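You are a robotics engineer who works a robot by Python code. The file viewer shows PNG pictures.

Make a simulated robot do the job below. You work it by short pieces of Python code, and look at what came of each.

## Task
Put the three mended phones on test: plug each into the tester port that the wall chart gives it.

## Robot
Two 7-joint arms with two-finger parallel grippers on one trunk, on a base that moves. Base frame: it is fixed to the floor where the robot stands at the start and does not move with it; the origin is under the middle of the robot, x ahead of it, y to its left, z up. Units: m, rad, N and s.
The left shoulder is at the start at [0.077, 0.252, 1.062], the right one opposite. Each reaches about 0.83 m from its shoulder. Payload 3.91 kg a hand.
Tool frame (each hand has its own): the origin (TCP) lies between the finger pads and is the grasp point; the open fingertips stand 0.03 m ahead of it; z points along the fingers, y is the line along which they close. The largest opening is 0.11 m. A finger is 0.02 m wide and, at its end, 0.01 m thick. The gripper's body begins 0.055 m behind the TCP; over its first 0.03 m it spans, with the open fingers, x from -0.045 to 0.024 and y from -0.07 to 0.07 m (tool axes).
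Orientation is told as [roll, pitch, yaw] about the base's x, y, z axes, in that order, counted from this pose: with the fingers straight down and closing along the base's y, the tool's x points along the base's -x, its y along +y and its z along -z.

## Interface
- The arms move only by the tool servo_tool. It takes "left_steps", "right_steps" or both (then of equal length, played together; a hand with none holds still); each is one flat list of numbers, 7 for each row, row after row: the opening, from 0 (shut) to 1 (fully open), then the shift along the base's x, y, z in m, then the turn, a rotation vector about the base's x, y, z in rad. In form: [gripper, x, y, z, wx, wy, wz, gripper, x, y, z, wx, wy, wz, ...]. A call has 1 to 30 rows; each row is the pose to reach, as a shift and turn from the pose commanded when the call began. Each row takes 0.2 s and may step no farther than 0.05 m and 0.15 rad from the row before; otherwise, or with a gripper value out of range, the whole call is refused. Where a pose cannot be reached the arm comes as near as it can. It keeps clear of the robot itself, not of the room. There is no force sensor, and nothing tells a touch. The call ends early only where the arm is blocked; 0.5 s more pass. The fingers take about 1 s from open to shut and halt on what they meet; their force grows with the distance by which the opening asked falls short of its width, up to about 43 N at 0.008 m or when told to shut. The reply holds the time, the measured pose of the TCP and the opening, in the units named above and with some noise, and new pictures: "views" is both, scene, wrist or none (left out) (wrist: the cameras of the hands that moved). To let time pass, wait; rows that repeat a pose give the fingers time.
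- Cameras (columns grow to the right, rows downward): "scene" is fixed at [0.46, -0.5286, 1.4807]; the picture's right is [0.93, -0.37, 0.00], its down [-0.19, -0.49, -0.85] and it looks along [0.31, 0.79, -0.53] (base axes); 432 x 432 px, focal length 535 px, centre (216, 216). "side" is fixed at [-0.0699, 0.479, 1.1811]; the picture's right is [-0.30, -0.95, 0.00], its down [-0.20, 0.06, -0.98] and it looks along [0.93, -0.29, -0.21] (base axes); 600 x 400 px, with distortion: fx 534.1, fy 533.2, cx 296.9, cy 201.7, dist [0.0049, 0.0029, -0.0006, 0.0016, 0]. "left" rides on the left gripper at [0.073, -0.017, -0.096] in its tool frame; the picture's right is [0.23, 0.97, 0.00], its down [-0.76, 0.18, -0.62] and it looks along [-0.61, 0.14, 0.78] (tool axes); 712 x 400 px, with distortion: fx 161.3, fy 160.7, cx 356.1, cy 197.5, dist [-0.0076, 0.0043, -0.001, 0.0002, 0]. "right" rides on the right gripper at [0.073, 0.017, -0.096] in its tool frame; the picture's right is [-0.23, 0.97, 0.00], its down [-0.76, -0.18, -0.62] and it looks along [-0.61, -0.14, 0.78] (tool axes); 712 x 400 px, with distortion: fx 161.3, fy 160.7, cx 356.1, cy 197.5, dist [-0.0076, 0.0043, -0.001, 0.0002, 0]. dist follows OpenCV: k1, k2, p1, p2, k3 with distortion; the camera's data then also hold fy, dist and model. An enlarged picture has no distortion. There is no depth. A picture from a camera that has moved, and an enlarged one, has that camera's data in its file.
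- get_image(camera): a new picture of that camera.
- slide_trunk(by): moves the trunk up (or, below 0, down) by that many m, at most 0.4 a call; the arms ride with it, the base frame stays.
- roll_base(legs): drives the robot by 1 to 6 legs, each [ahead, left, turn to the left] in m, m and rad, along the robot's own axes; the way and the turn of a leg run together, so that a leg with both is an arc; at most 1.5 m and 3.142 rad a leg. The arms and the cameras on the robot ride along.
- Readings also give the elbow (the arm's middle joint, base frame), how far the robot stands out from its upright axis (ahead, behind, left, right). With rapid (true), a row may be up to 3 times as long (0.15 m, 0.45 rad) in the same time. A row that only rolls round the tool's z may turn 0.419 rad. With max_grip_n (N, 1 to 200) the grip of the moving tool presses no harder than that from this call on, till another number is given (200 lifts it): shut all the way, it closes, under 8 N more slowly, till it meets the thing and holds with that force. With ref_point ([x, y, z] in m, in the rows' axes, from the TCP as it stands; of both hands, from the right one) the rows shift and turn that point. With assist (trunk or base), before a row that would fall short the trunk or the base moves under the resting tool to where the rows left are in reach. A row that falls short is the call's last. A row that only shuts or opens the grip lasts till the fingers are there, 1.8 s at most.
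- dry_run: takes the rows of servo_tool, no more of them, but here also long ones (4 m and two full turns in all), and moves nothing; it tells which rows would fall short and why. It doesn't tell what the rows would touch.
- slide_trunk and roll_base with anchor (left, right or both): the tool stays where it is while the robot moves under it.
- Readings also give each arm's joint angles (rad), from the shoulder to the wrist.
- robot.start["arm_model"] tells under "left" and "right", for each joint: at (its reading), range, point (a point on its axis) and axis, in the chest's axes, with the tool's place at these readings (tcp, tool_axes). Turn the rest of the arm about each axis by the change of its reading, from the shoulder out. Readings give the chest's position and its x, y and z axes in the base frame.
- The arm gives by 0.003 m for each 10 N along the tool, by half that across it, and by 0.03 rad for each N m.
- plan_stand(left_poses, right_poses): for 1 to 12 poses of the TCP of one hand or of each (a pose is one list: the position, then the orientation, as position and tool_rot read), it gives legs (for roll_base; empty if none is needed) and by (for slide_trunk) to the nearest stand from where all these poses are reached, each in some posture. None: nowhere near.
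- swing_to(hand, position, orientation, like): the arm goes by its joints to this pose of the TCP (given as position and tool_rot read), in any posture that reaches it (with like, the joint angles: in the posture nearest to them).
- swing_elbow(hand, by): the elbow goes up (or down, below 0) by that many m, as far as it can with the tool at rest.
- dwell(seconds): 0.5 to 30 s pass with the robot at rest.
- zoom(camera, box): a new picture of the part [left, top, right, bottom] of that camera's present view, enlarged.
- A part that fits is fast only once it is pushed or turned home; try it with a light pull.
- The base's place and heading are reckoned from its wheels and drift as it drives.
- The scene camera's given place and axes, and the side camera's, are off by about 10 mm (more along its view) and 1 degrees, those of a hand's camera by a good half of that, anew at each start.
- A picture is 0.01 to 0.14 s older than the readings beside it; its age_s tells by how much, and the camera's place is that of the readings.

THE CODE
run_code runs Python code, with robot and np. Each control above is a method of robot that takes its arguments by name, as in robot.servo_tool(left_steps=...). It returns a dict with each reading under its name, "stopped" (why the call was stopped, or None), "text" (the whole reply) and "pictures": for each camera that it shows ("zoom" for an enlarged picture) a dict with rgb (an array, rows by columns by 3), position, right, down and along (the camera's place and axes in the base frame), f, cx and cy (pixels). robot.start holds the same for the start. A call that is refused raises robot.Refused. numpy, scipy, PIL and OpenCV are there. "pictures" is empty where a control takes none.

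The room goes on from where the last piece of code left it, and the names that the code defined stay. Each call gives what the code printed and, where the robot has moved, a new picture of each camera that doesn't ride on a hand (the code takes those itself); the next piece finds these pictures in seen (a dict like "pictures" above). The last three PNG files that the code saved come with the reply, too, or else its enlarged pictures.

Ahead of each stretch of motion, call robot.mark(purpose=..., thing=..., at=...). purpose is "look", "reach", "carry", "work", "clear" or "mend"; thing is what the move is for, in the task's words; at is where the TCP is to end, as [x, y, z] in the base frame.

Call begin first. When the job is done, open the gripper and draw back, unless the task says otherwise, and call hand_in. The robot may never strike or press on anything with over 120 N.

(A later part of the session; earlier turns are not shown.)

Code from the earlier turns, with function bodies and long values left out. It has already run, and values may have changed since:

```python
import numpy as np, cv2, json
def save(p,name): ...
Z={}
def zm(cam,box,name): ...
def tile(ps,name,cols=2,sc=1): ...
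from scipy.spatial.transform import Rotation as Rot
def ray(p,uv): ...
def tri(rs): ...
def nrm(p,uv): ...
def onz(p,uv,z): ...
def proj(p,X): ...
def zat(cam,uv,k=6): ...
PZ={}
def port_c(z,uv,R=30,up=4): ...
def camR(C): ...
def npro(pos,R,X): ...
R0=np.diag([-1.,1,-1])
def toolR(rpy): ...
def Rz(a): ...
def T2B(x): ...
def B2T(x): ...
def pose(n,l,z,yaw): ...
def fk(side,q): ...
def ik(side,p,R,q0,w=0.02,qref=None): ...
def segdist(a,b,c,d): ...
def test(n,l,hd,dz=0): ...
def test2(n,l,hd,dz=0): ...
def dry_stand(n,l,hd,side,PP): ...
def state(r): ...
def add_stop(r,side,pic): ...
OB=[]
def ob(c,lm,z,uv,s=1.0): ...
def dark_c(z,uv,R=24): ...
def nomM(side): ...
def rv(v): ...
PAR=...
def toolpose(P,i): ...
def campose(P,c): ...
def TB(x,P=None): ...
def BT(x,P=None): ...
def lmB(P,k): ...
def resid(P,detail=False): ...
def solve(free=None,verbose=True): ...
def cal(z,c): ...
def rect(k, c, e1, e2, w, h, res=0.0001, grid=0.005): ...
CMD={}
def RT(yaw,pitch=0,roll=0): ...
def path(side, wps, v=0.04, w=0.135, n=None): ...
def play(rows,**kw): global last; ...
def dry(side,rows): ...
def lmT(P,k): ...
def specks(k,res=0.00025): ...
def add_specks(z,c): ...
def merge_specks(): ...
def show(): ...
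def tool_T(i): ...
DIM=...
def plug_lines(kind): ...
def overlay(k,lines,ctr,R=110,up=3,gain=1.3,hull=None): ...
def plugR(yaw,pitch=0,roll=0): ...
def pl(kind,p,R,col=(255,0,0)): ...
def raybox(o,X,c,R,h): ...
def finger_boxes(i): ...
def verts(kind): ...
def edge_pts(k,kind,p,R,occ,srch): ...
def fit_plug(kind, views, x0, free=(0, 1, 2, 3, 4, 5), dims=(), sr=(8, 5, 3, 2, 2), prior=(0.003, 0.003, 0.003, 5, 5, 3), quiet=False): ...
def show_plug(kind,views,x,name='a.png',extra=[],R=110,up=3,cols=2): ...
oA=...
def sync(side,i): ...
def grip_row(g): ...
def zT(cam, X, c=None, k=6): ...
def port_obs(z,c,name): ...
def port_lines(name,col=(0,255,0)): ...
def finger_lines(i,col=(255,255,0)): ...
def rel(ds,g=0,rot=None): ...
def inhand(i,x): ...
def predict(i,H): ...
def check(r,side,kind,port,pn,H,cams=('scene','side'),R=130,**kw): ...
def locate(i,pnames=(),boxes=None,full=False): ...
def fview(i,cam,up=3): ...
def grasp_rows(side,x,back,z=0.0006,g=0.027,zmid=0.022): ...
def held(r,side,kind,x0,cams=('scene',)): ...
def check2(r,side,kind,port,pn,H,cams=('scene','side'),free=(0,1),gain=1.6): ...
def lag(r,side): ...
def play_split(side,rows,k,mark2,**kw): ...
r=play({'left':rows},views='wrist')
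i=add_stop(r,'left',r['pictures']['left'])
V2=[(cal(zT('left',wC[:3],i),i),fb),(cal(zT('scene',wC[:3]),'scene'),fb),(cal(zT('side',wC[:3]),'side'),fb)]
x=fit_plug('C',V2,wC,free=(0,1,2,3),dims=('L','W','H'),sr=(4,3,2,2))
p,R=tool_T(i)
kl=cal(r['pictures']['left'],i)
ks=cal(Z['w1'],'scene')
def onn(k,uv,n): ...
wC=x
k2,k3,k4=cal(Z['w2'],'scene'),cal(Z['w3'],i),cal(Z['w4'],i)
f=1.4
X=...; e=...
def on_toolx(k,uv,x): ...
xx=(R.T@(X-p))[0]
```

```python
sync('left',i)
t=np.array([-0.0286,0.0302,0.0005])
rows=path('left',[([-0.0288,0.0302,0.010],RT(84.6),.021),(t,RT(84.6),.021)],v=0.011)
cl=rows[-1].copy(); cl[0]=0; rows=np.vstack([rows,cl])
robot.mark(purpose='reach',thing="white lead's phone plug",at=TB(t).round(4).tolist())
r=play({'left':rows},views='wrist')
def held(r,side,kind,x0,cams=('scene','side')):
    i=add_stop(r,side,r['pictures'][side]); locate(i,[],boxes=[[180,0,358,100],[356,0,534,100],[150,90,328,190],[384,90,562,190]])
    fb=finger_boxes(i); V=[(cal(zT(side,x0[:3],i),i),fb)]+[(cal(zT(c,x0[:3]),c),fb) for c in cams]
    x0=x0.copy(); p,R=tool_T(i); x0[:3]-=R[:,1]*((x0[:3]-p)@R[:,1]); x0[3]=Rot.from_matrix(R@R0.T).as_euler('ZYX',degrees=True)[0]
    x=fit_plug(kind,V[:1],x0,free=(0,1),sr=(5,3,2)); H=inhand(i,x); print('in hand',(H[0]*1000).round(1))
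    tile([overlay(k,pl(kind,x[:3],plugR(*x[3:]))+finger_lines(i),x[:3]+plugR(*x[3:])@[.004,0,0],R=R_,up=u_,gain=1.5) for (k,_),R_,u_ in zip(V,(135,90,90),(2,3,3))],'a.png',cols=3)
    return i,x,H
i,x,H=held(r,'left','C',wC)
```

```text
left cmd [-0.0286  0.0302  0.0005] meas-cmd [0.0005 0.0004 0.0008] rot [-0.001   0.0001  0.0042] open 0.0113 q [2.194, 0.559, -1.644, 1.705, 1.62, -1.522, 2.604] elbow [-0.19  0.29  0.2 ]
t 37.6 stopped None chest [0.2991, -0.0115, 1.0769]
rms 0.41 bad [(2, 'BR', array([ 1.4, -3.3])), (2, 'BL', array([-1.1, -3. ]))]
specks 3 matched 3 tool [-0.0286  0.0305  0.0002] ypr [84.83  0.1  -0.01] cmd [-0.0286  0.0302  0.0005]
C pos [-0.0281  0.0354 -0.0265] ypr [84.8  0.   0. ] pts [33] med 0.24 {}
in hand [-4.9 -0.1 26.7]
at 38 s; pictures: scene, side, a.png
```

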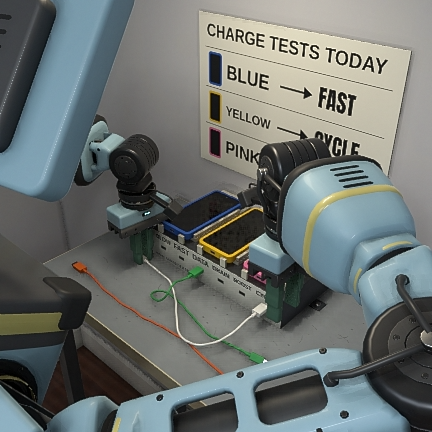

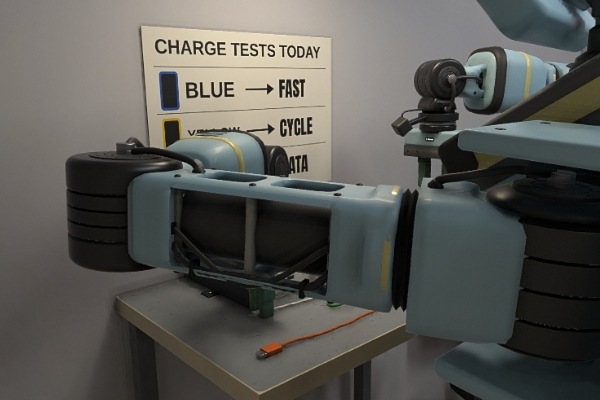

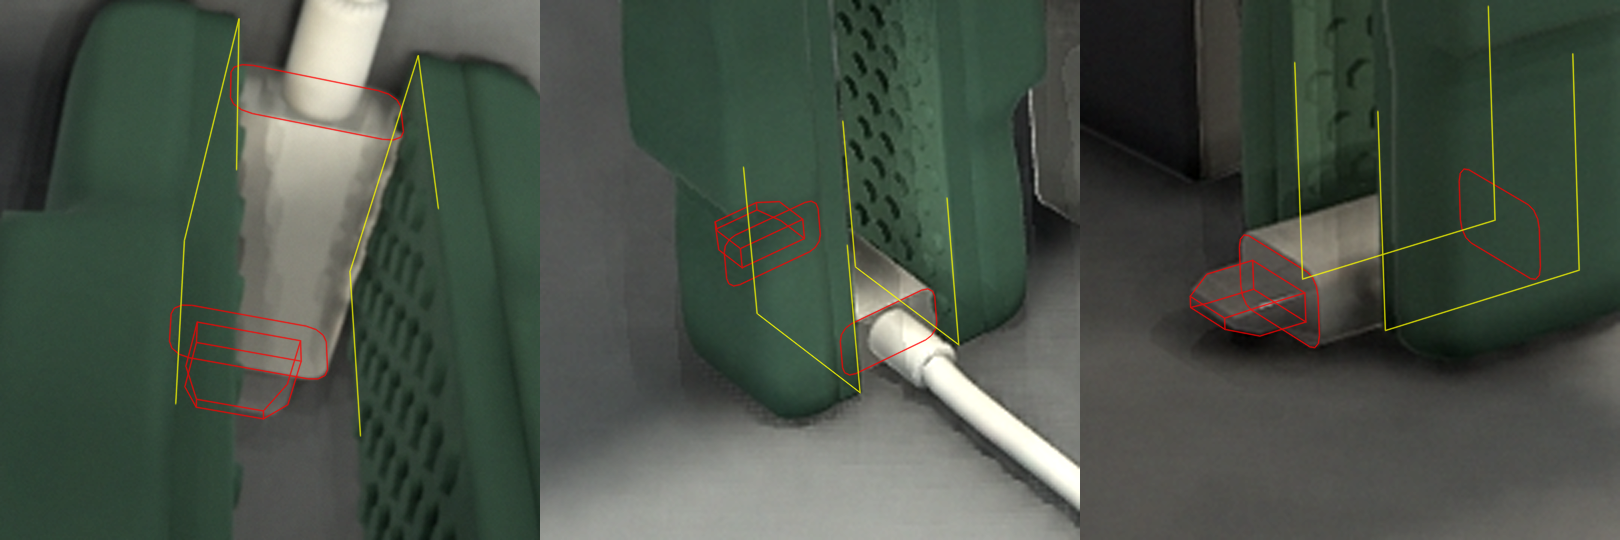

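```python
sync('left',i)
tgt=[-0.0225,-0.1252,0.0733]
rows=path('left',[([-0.032,0.029,0.025],RT(83),0),([-0.062,-0.02,0.062],RT(52),0),([-0.066,-0.09,0.08],RT(16),0),([-0.045,-0.122,0.076],RT(2),0),(tgt,RT(0),0)],v=0.03,w=0.12)
print(len(rows),dry('left',rows))
robot.mark(purpose='carry',thing="white lead's plug to the yellow phone",at=TB(tgt).round(4).tolist())
r=play({'left':rows},views='wrist')
i,x,V=check2(r,'left','C','yellow',['SLOW','FAST','BOOST','blue','pink'],H)
tile([zm('scene',[130,220,280,370],'w1'),r['pictures']['left']],'b.png',sc=1.4)
```

```text
15 every row is in reach
left cmd [-0.0225 -0.1252  0.0733] meas-cmd [-0.0007 -0.0021 -0.0005] rot [-0.002  -0.002   0.0048] open 0.0113 q [2.246, 0.117, -1.504, 1.36, 1.669, -1.67, 1.236] elbow [-0.15  0.15  0.23]
t 41.1 stopped None chest [0.2981, -0.0112, 1.0784]
   SLOW [ 0.  -0.4 -1.9] 13.5 5.8 True
   FAST [ 0.  -1.  -1.6] 13.5 5.7 True
   BOOST [ 0.  -1.7 -0.8] 13.3 5.7 True
   blue [ 0.  -0.6 -1.4] 9.6 3.5 True
   pink [ 0.  -1.8 -0.5] 9.5 3.6 True
rms 0.4 bad [(2, 'BR', array([ 1.4, -3.3])), (2, 'BL', array([-1.1, -3. ]))]
specks 26 matched 20 tool [-0.0227 -0.1256  0.0731] ypr [ 0.09 -0.09 -0.08] cmd [-0.0225 -0.1252  0.0733]
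C pos [-0.0177 -0.1255  0.0465] ypr [ 0.1 -0.2 -0.1] pts [22] med 0.05 {}
tip-port mm [-5.6 -0.3 -0.4] face-port [-12.6  -0.3  -0.4] in hand [-5.   0.1 26.7]
at 41 s; pictures: scene, side, a.png, b.png
```

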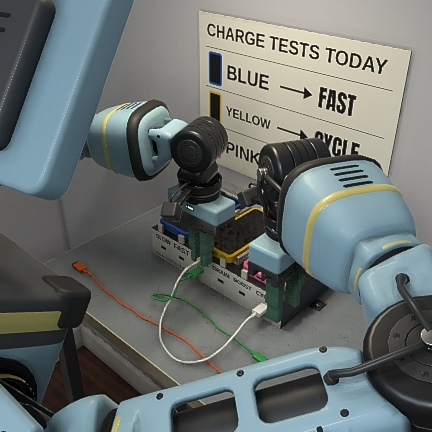

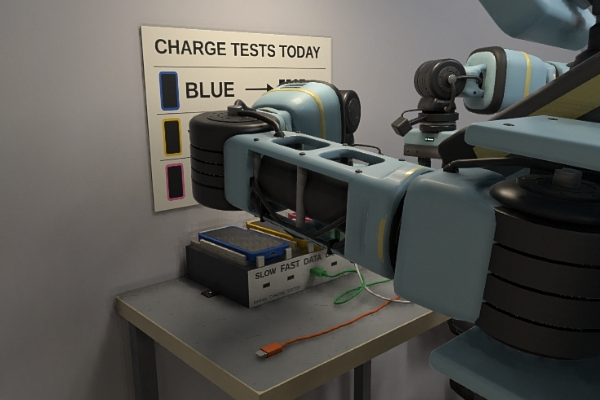

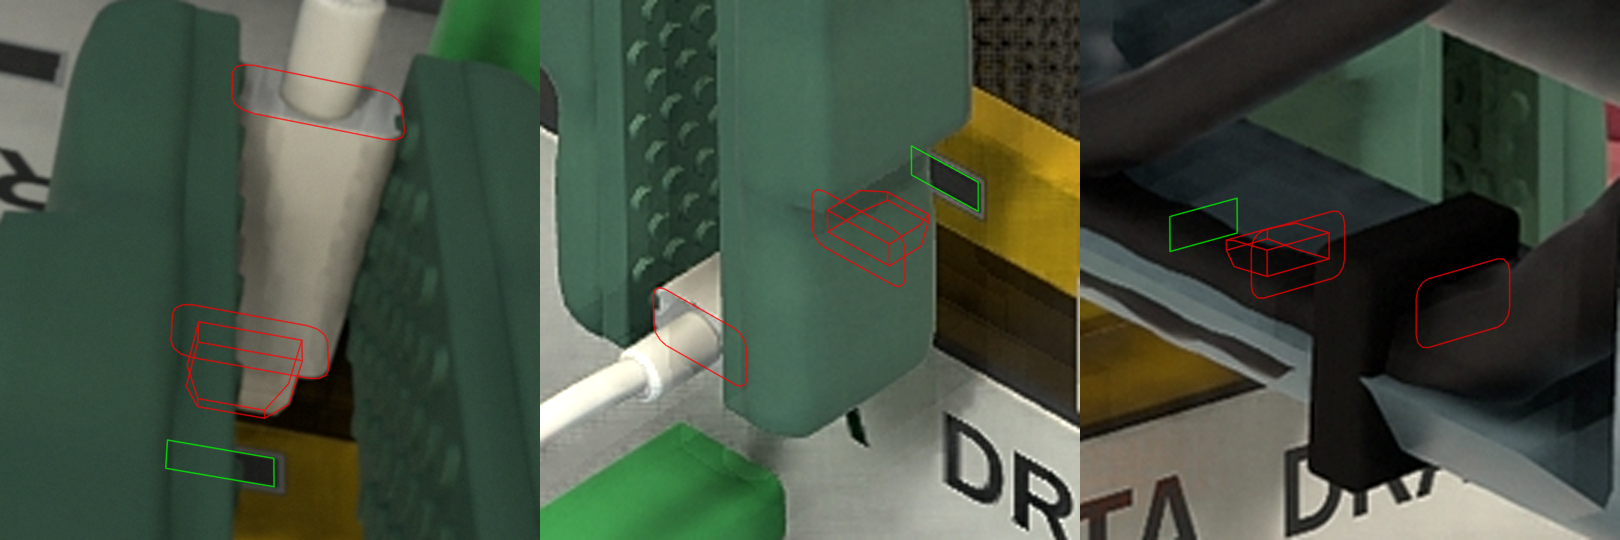

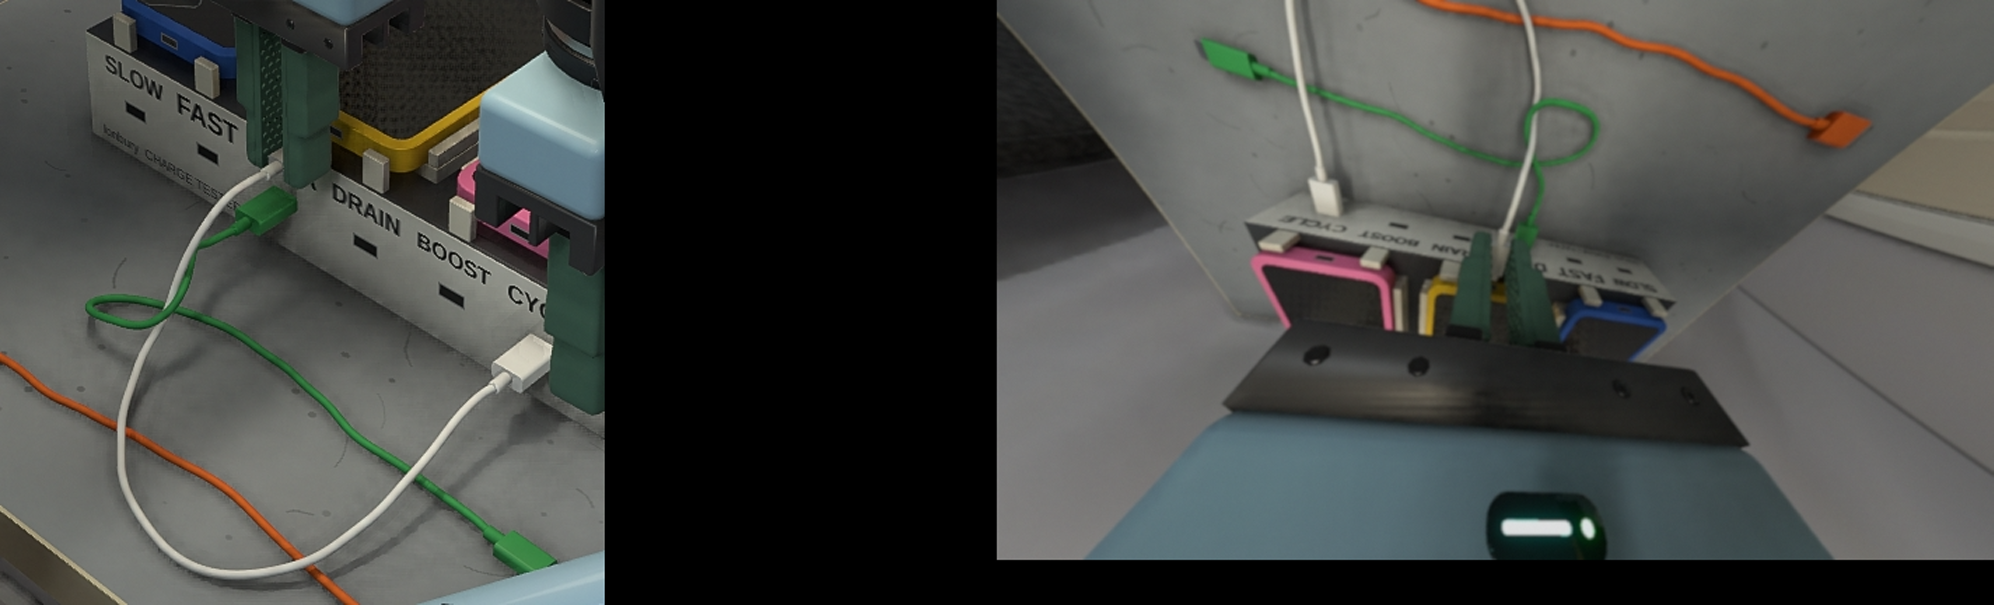

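```python
robot.mark(purpose='work',thing="white lead's plug into the yellow phone",at=TB([-0.010,-0.1252,0.0736]).round(4).tolist())
r=play({'left':rel([[.0025,.0003,.0004],[.005,.0003,.0004],[.007,.0003,.0004],[.009,.0003,.0004]])},views='wrist')
i,x,V=check2(r,'left','C','yellow',['FAST','BOOST','blue','pink'],H,cams=('scene',))
if x[0]+.018-.006>0.0015:
    r=play({'left':rel([[.003,0,-.0001],[.0055,0,-.0003],[.008,0,-.0004]])},views='wrist')
    i,x,V=check2(r,'left','C','yellow',['FAST','BOOST','blue','pink'],H,cams=('scene',))
```

```text
left cmd [-0.0135 -0.1249  0.0737] meas-cmd [-0.002  -0.0009 -0.0008] rot [-0.002  -0.001   0.0048] open 0.0113 q [2.244, 0.105, -1.504, 1.319, 1.665, -1.674, 1.208] elbow [-0.15  0.15  0.23]
t 42.1 stopped None chest [0.2979, -0.0113, 1.0784]
   FAST [ 0.  -0.1 -1.1] 13.4 5.7 True
   BOOST [ 0.  -0.5 -0.6] 13.3 5.7 True
   blue [ 0.   0.2 -1.1] 9.4 3.4 True
   pink [ 0.  -0.5 -0.6] 9.5 3.5 True
rms 0.68 bad [(2, 'BR', array([ 1.4, -3.3])), (2, 'BL', array([-1.1, -3. ])), (18, 'sp232', array([-12.1,  -8.7]))]
specks 17 matched 17 tool [-0.0152 -0.1254  0.0734] ypr [ 0.17  0.05 -0.09] cmd [-0.0135 -0.1249  0.0737]
C pos [-0.0102 -0.1253  0.0467] ypr [ 0.2 -0.  -0.1] pts [25] med 0.11 {}
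tip-port mm [ 1.8 -0.1 -0.2] face-port [-5.2 -0.1 -0.2] in hand [-5.   0.  26.7]
left cmd [-0.0055 -0.1249  0.0733] meas-cmd [-0.0037 -0.0013  0.0002] rot [ 0.      0.009  -0.0022] open 0.0113 q [2.243, 0.093, -1.504, 1.281, 1.667, -1.679, 1.178] elbow [-0.15  0.14  0.23]
t 43.1 stopped None chest [0.2968, -0.0124, 1.0774]
   FAST [ 0.  -1.6  1.4] 13.2 5.6 True
   BOOST [ 0.  -0.2  1.4] 13.2 5.6 True
   blue [ 0.  -1.9  1. ] 9.3 3.3 True
   pink [ 0. -0.  1.] 9.5 3.6 True
rms 0.66 bad [(2, 'BR', array([ 1.4, -3.3])), (2, 'BL', array([-1.1, -3. ])), (18, 'sp232', array([-12.1,  -8.7]))]
specks 21 matched 21 tool [-0.01   -0.1254  0.0735] ypr [-0.15  0.49 -0.02] cmd [-0.0055 -0.1249  0.0733]
C pos [-0.0052 -0.1254  0.0468] ypr [-0.1  0.4 -0. ] pts [20] med 0.1 {}
tip-port mm [ 6.9 -0.3 -0.2] face-port [-0.1 -0.2 -0.2] in hand [-5.   0.  26.7]
at 43 s; pictures: scene, side, a.png
```

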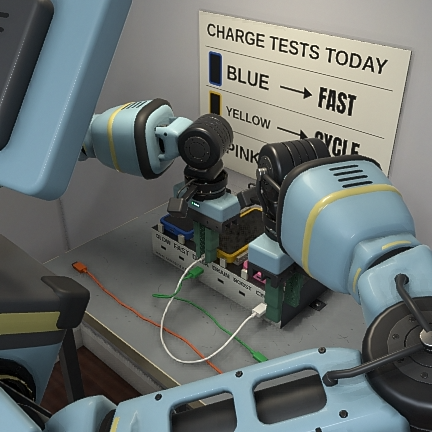

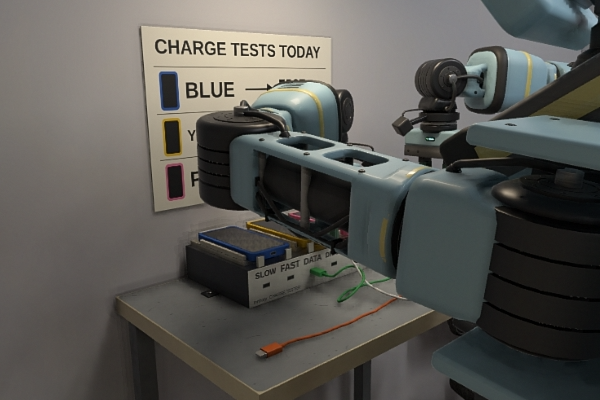

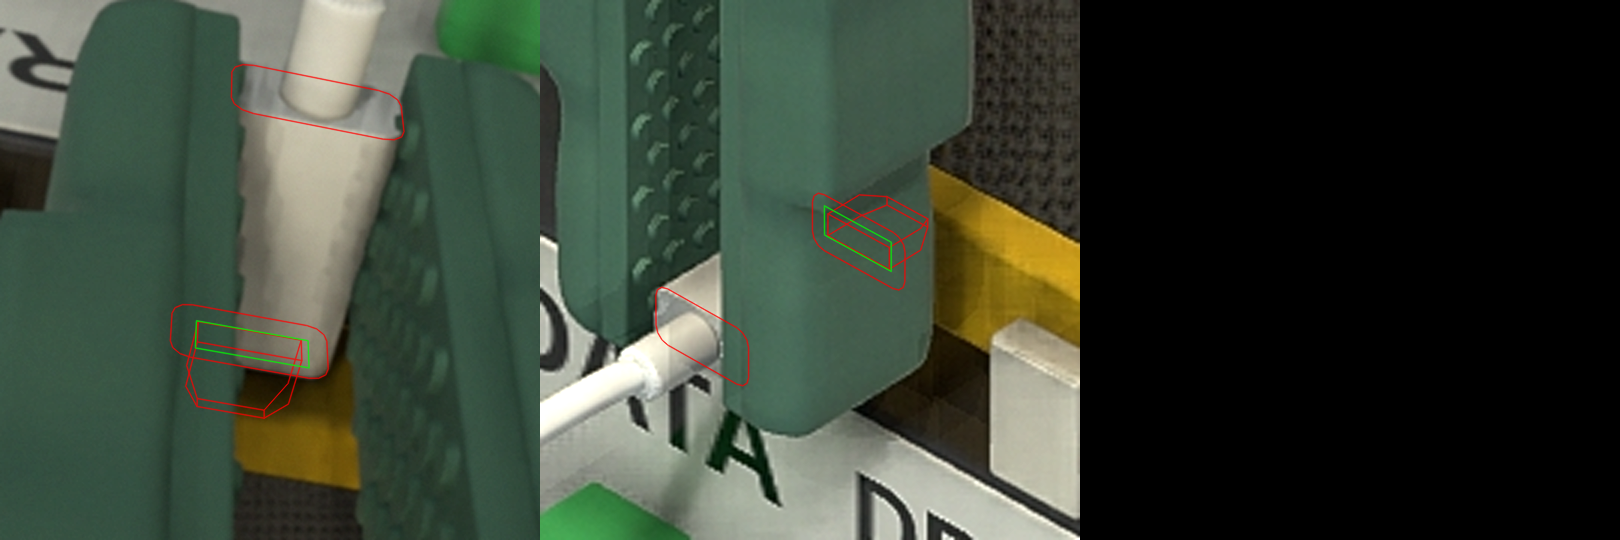

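```python
def drop_bad():
    d=resid(PAR,True); bad=[j for j,x in enumerate(d) if np.abs(x).max()>4 and str(OB[j][1]).startswith('sp')]
    for j in bad[::-1]: OB.pop(j)
    for k in [k for k in PAR if isinstance(k,str) and k.startswith('sp') and not any(o[1]==k for o in OB)]: PAR.pop(k)
drop_bad()
def phone_shift(name,ref):
    P=lmT(PAR,name); c=P+[0.012,-0.028,0.0064]
    a=rect(cal(ref,'scene'),c,[0,-1,0],[-1,0,0],.05,.05,grid=0.005); b=rect(cal(zT('scene',c),'scene'),c,[0,-1,0],[-1,0,0],.05,.05,grid=0.005)
    return [a,b]
tile(phone_shift('yellow',PZ['scene','yellow']),'a.png',sc=1.5)
```

```text
at 43 s; pictures: a.png
```

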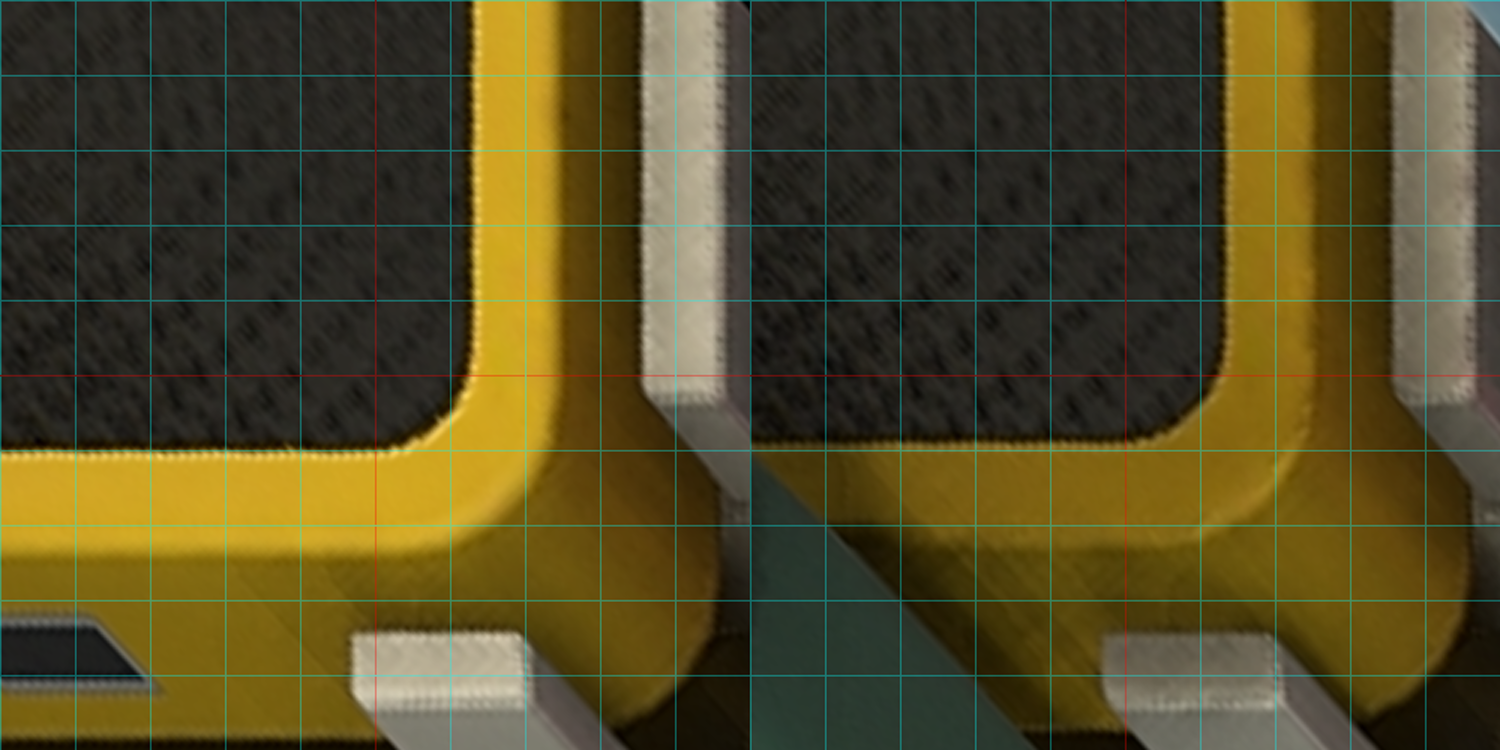

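```python
r=play({'left':rel([[.0013,0,-.0001],[.0026,0,-.0002]])},views='wrist')
i,x,V=check2(r,'left','C','yellow',['FAST','BOOST','blue','pink'],H,cams=('scene',))
tile(phone_shift('yellow',PZ['scene','yellow']),'b.png',sc=1.5)
```

```text
left cmd [-0.0029 -0.1249  0.0731] meas-cmd [-0.0058 -0.0015 -0.0006] rot [ 0.003   0.01   -0.0022] open 0.0113 q [2.241, 0.087, -1.504, 1.265, 1.667, -1.684, 1.169] elbow [-0.15  0.14  0.23]
t 43.6 stopped None chest [0.2962, -0.0127, 1.0788]
   FAST [ 0.  -0.7 -1.2] 13.4 5.7 True
   BOOST [ 0.  -0.9 -1.6] 13.4 5.8 True
   blue [ 0.  -0.8 -1.1] 9.3 3.4 True
   pink [ 0.  -1.1 -1.6] 9.7 3.8 True
rms 0.54 bad [(2, 'BR', array([ 1.4, -3.3])), (2, 'BL', array([-1.1, -3. ])), (18, 'sp243', array([-3.6, -5.6])), (18, 'sp248', array([-4.4, -8.2]))]
specks 23 matched 23 tool [-0.0085 -0.1255  0.0736] ypr [-0.1   0.62  0.1 ] cmd [-0.0029 -0.1249  0.0731]
C pos [-0.0039 -0.1254  0.0468] ypr [-0.1  0.5  0.1] pts [5] med 0.01 {}
tip-port mm [ 8.1 -0.3 -0.2] face-port [ 1.1 -0.3 -0.1] in hand [-4.9  0.  26.7]
at 44 s; pictures: scene, side, a.png, b.png
```

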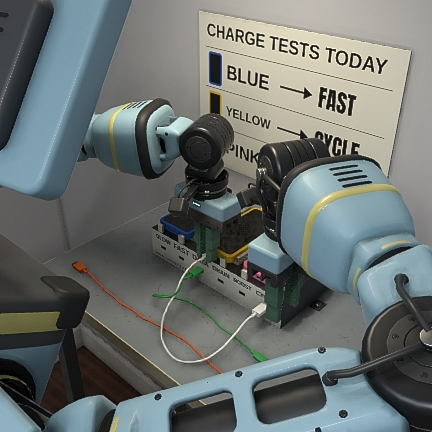

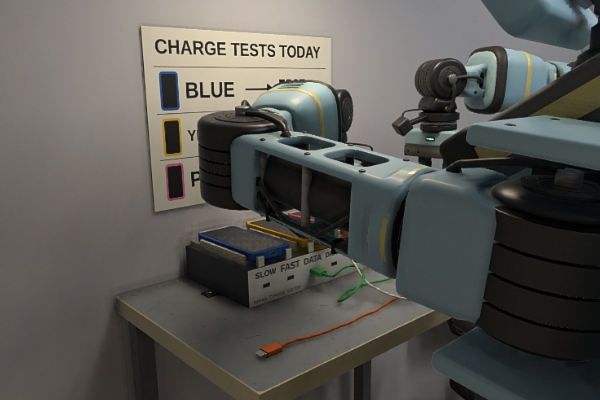

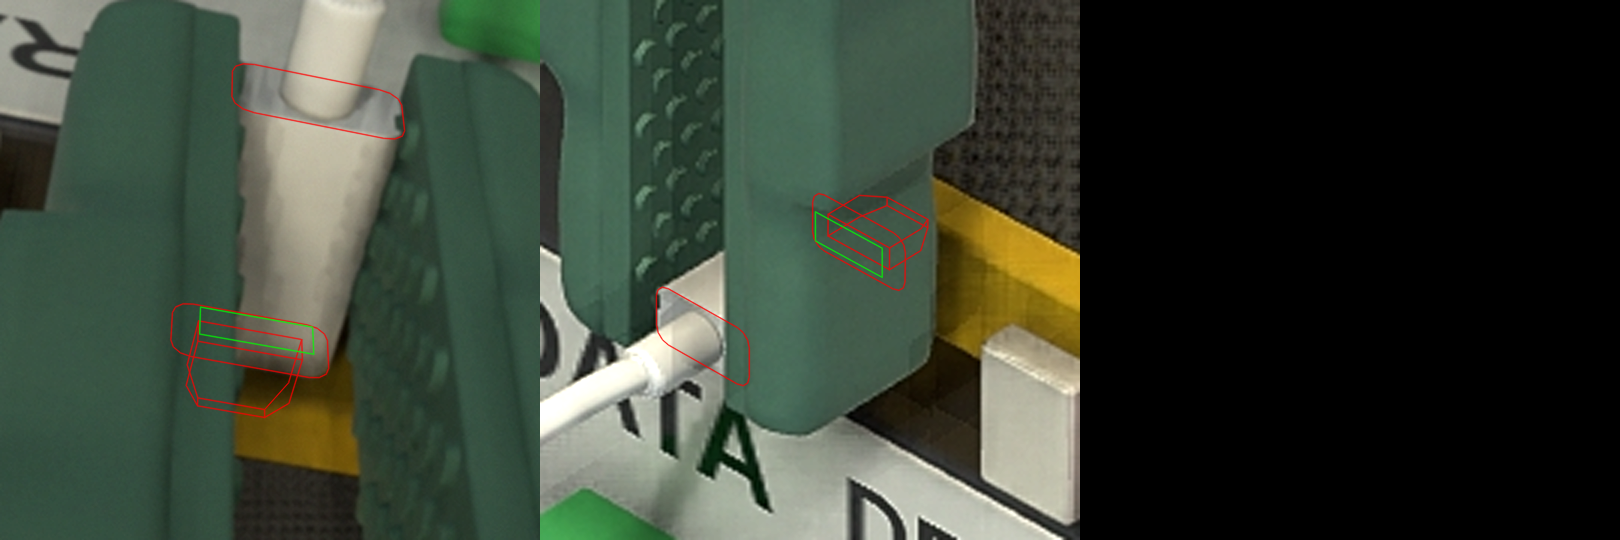

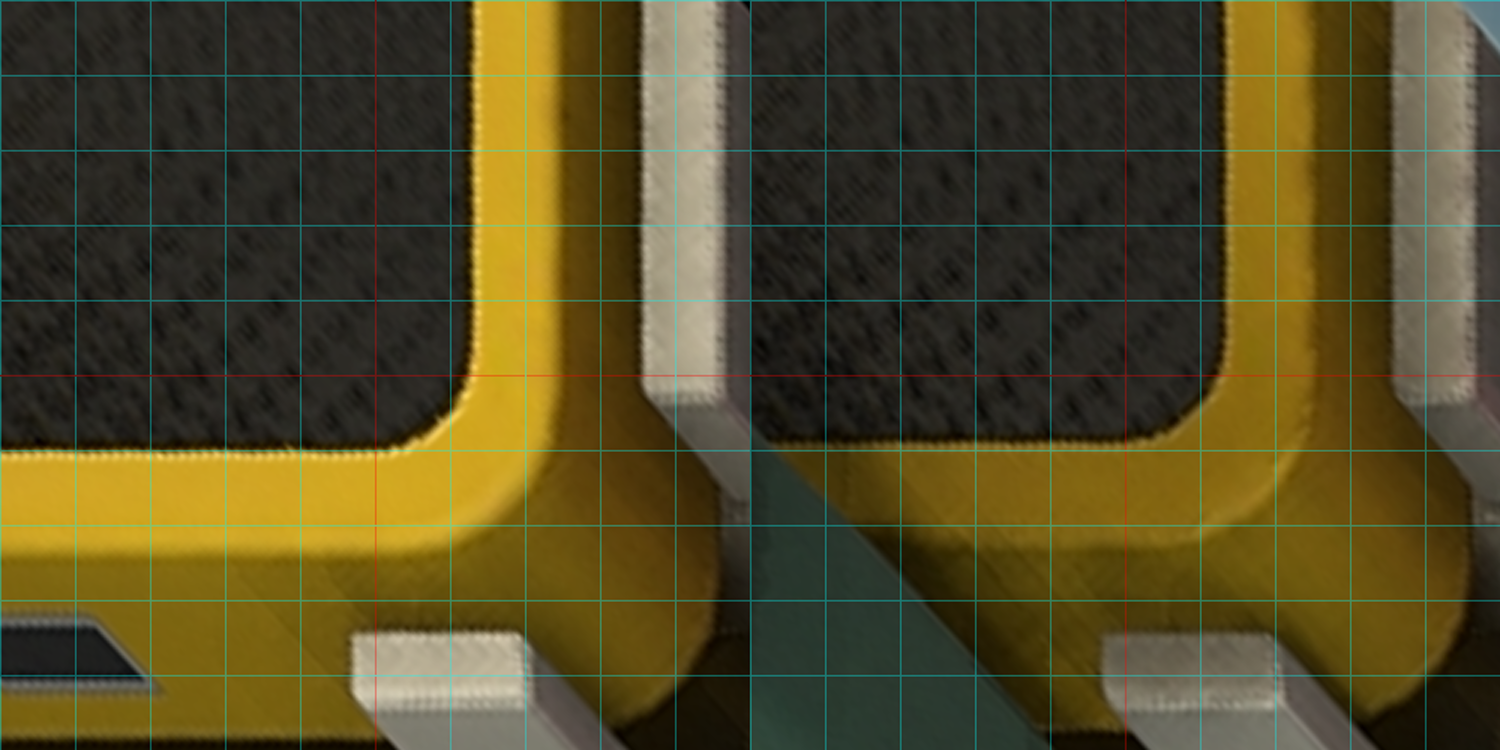

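```python
drop_bad()
robot.mark(purpose='work',thing="light pull on the plug in the yellow phone",at=TB([-0.010,-0.1252,0.0736]).round(4).tolist())
r=play({'left':rel([[-.0045,0,.0003],[-.0086,0,.0006]])},views='wrist')
i,x,V=check2(r,'left','C','yellow',['FAST','BOOST','blue','pink'],H,cams=('scene',))
tile(phone_shift('yellow',PZ['scene','yellow']),'b.png',sc=1.5)
```

```text
left cmd [-0.0115 -0.1249  0.0737] meas-cmd [ 0.0025 -0.0017  0.0002] rot [-0.001  -0.009   0.0018] open 0.0113 q [2.25, 0.103, -1.52, 1.306, 1.667, -1.66, 1.196] elbow [-0.15  0.15  0.23]
t 44.4 stopped None chest [0.2987, -0.0125, 1.0794]
   FAST [ 0.  -2.6  3.2] 14.4 6.9 False
rms 0.36 bad [(2, 'BR', array([ 1.4, -3.3])), (2, 'BL', array([-1.1, -3. ]))]
specks 26 matched 24 tool [-0.0102 -0.1253  0.0734] ypr [ 0.06 -0.34 -0.08] cmd [-0.0115 -0.1249  0.0737]
C pos [-0.0051 -0.1253  0.0467] ypr [ 0.1 -0.4 -0.1] pts [21] med 0.07 {}
tip-port mm [ 6.9 -0.1 -0. ] face-port [-0.1 -0.1 -0.1] in hand [-5.   0.  26.7]
at 44 s; pictures: scene, side, a.png, b.png
```

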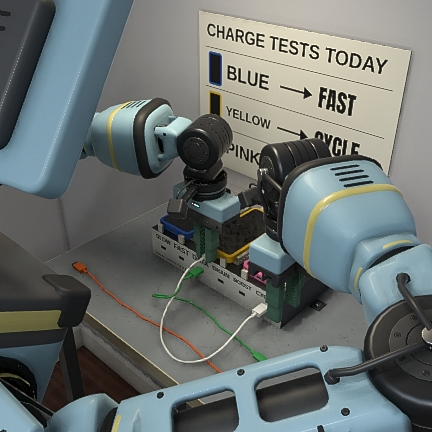

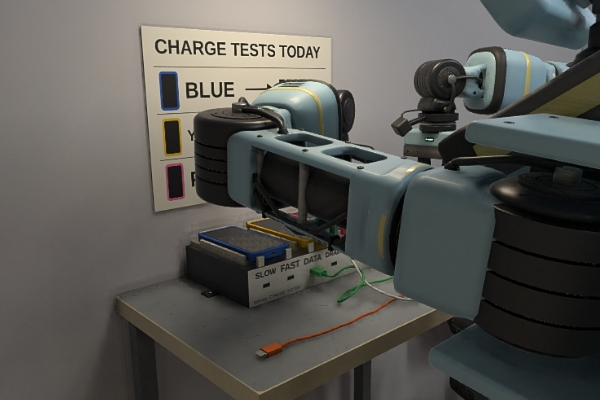

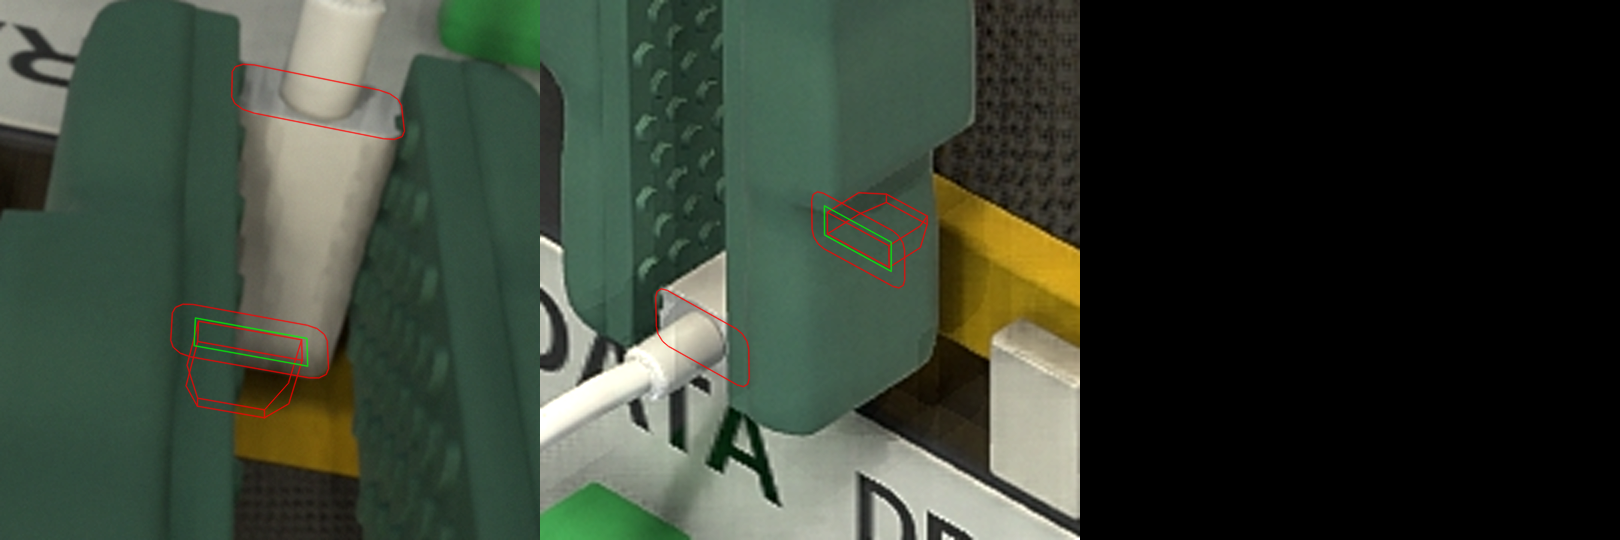

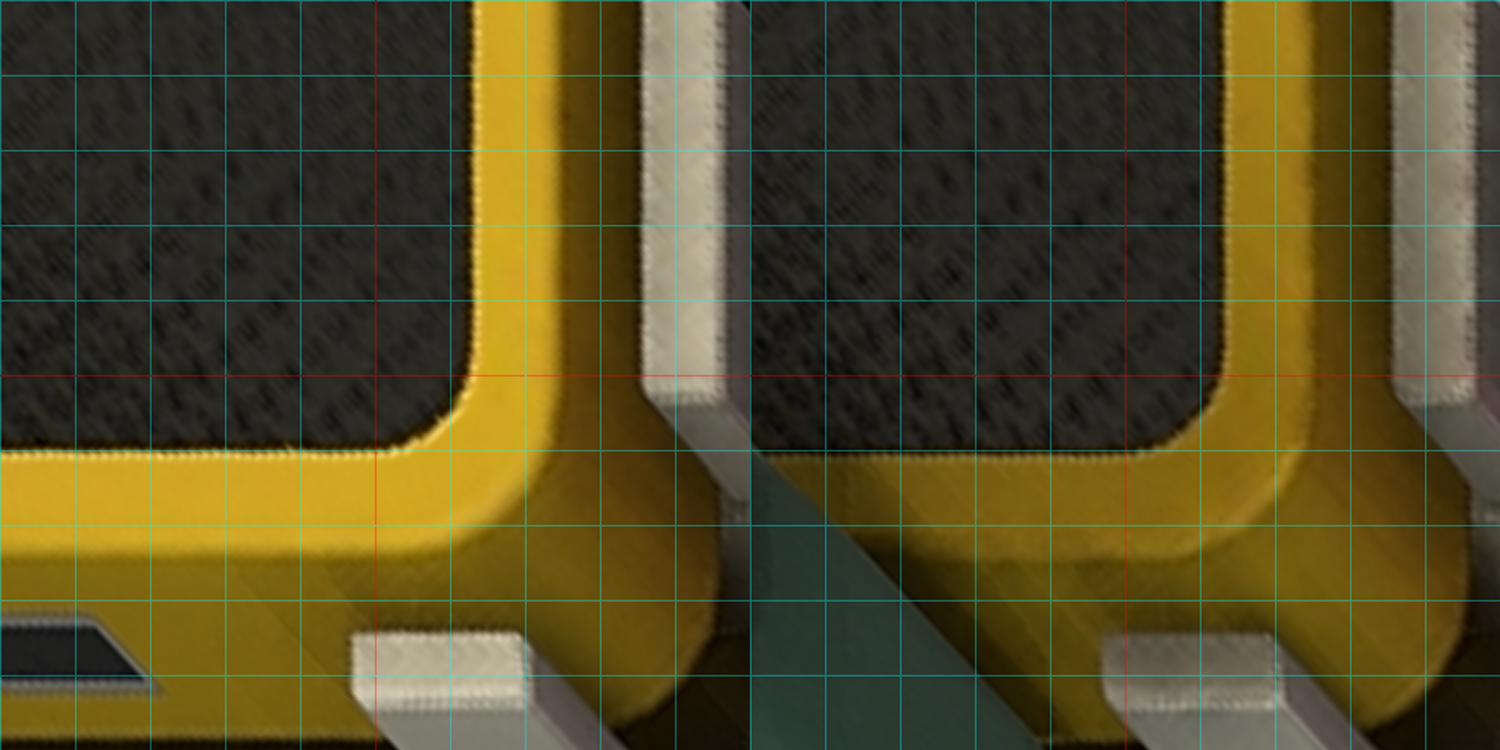

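```python
Vo=[(cal(zT('scene',oA[:3]),'scene'),[]),(cal(zT('side',oA[:3]),'side'),[])]
oA=fit_plug('A',Vo,[-.1303,.0959,-.026,88.9,0,0],free=(0,1,3),sr=(6,4,3,2))
c0=BT(CMD['left']['p']); d=plugR(oA[3])[:,0]; tgt=np.r_[(oA[:3]-.0035*d)[:2],0.026]
op=grip_row(0.021/.11); CMD['left']['g']=0.021/.11
rows=np.vstack([op,path('left',[(c0+[-.003,0,.02],RT(0),.021),([-0.05,-0.08,0.108],RT(22),.028),([-0.115,0.06,0.065],RT(74),.034),(tgt,RT(oA[3]),.034)],v=.04,w=.13)])
print(len(rows),dry('left',rows))
robot.mark(purpose='clear',thing="white lead's plug in the yellow phone",at=TB(c0+[-.003,0,.02]).round(4).tolist())
r=play({'left':op})
CMD['left']['g']=0.021/.11
robot.mark(purpose='reach',thing="orange lead's tester plug",at=TB(tgt).round(4).tolist())
r=play({'left':rows[1:]},views='wrist')
i=add_stop(r,'left',r['pictures']['left']); locate(i,[],boxes=[[180,0,358,100],[356,0,534,100],[150,90,328,190],[384,90,562,190]])
fb=finger_boxes(i)
V2=[(cal(zT('left',oA[:3],i),i),fb),(cal(zT('scene',oA[:3]),'scene'),fb),(cal(zT('side',oA[:3]),'side'),fb)]
oA=fit_plug('A',V2,oA,free=(0,1,3),sr=(5,3,2))
show_plug('A',V2,oA,R=130,up=2,cols=3,extra=finger_lines(i))
tile([zT('scene',[0,-.125,.03]),zT('scene',[0,-.25,0])],'b.png',sc=1.6)
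```

```text
A pos [-0.1302  0.0956 -0.026 ] ypr [89.  0.  0.] pts [73, 130] med 0.34 {}
15 every row is in reach
left cmd [-0.0115 -0.1249  0.0737] meas-cmd [-0.0009  0.0005 -0.0014] rot [-0.001  -0.009   0.0018] open 0.0214 q [2.25, 0.105, -1.52, 1.312, 1.667, -1.66, 1.199] elbow [-0.15  0.15  0.23]
t 45.0 stopped None chest [0.2983, -0.0125, 1.0788]
left cmd [-0.1302  0.0921  0.026 ] meas-cmd [-0.0021 -0.     -0.0012] rot [-0.0001 -0.004  -0.0028] open 0.0344 q [2.257, 0.867, -1.625, 2.161, 1.66, -1.56, 2.826] elbow [-0.25  0.37  0.21]
t 48.2 stopped None chest [0.2984, -0.0129, 1.0772]
rms 0.43 bad [(2, 'BR', array([ 1.4, -3.3])), (2, 'BL', array([-1.1, -3. ])), (18, 'sp245', array([-3.8, -5.7]))]
specks 15 matched 14 tool [-0.1315  0.0922  0.0253] ypr [88.89  0.06 -0.24] cmd [-0.1302  0.0921  0.026 ]
A pos [-0.1305  0.0958 -0.026 ] ypr [89.  0.  0.] pts [173, 60, 127] med 0.43 {}
at 48 s; pictures: scene, side, a.png, b.png
```

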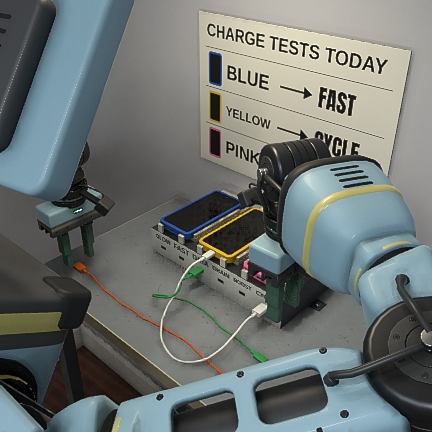

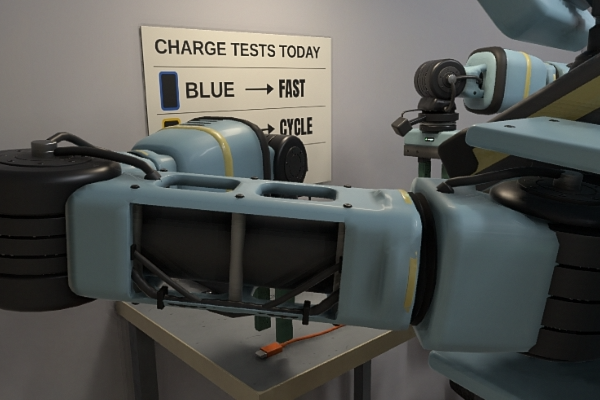

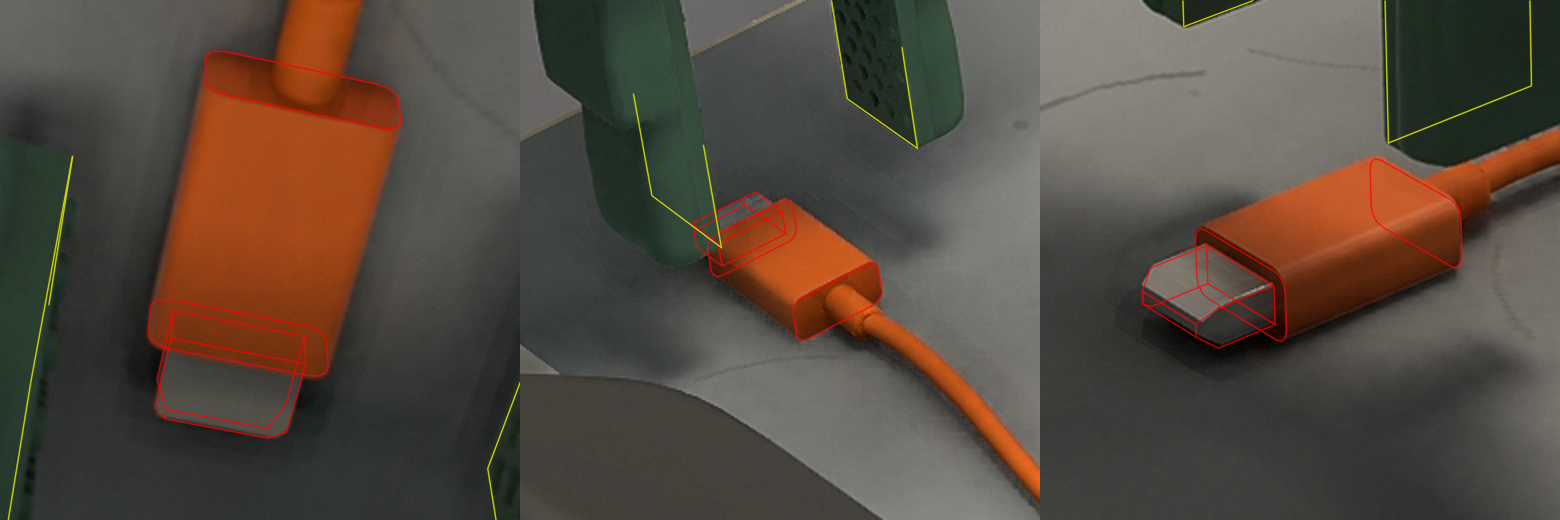

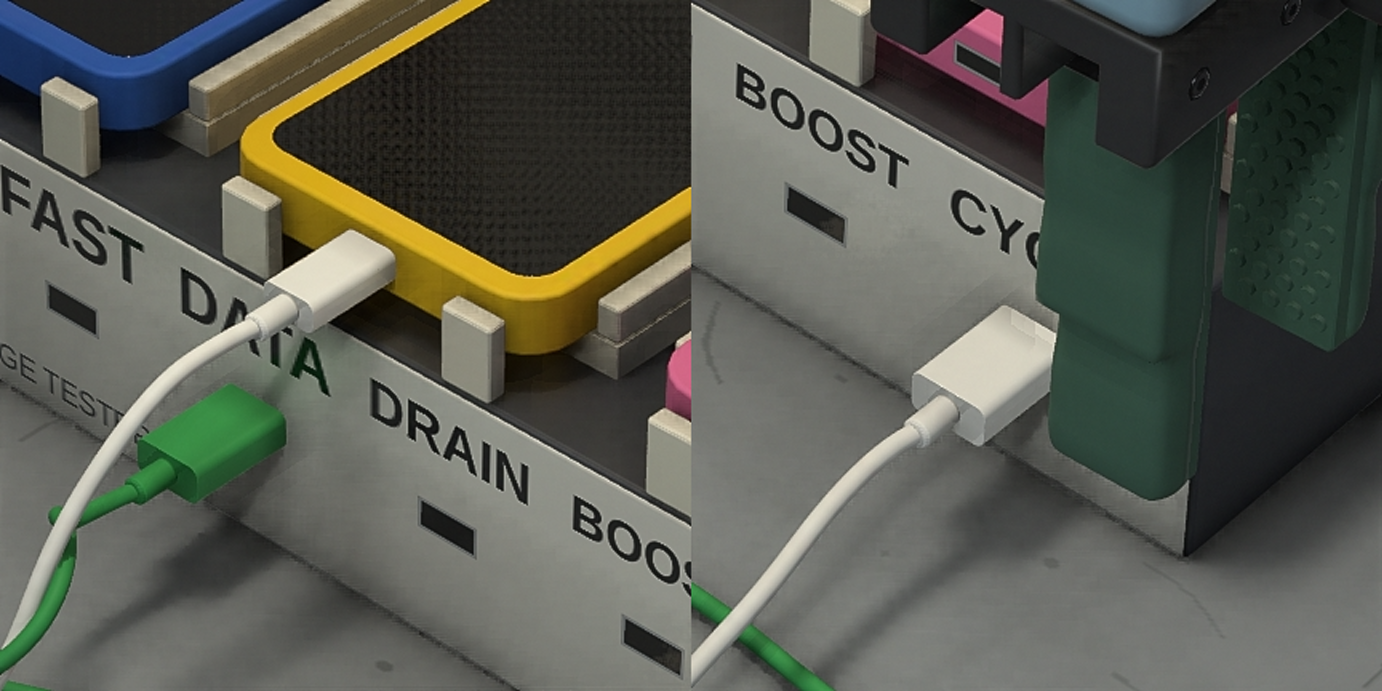

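```python
drop_bad(); sync('left',i)
rows,t=grasp_rows('left',oA,.0035,z=0.0007,zmid=0.012); print(len(rows),dry('left',rows))
robot.mark(purpose='reach',thing="orange lead's tester plug",at=TB(t).round(4).tolist())
r=play({'left':rows},views='wrist')
i,x,H=held(r,'left','A',oA)
tile([zm('scene',[130,255,230,355],'w1')],'b.png',cols=1,sc=1.8)
```

```text
4 every row is in reach
left cmd [-0.1306  0.0923  0.0007] meas-cmd [ 0.0019 -0.0006 -0.0002] rot [ 0.004  -0.0001 -0.0029] open 0.0147 q [2.21, 0.864, -1.649, 2.155, 1.604, -1.531, 2.824] elbow [-0.25  0.38  0.2 ]
t 49.7 stopped None chest [0.2984, -0.0128, 1.0772]
rms 0.36 bad [(2, 'BR', array([ 1.4, -3.3])), (2, 'BL', array([-1.1, -3. ]))]
specks 14 matched 14 tool [-0.1297  0.0928  0.0011] ypr [88.89 -0.19  0.03] cmd [-0.1306  0.0923  0.0007]
A pos [-0.1299  0.0957 -0.026 ] ypr [88.9  0.   0. ] pts [62] med 0.35 {}
in hand [-2.9  0.2 27.1]
at 50 s; pictures: scene, side, a.png, b.png
```

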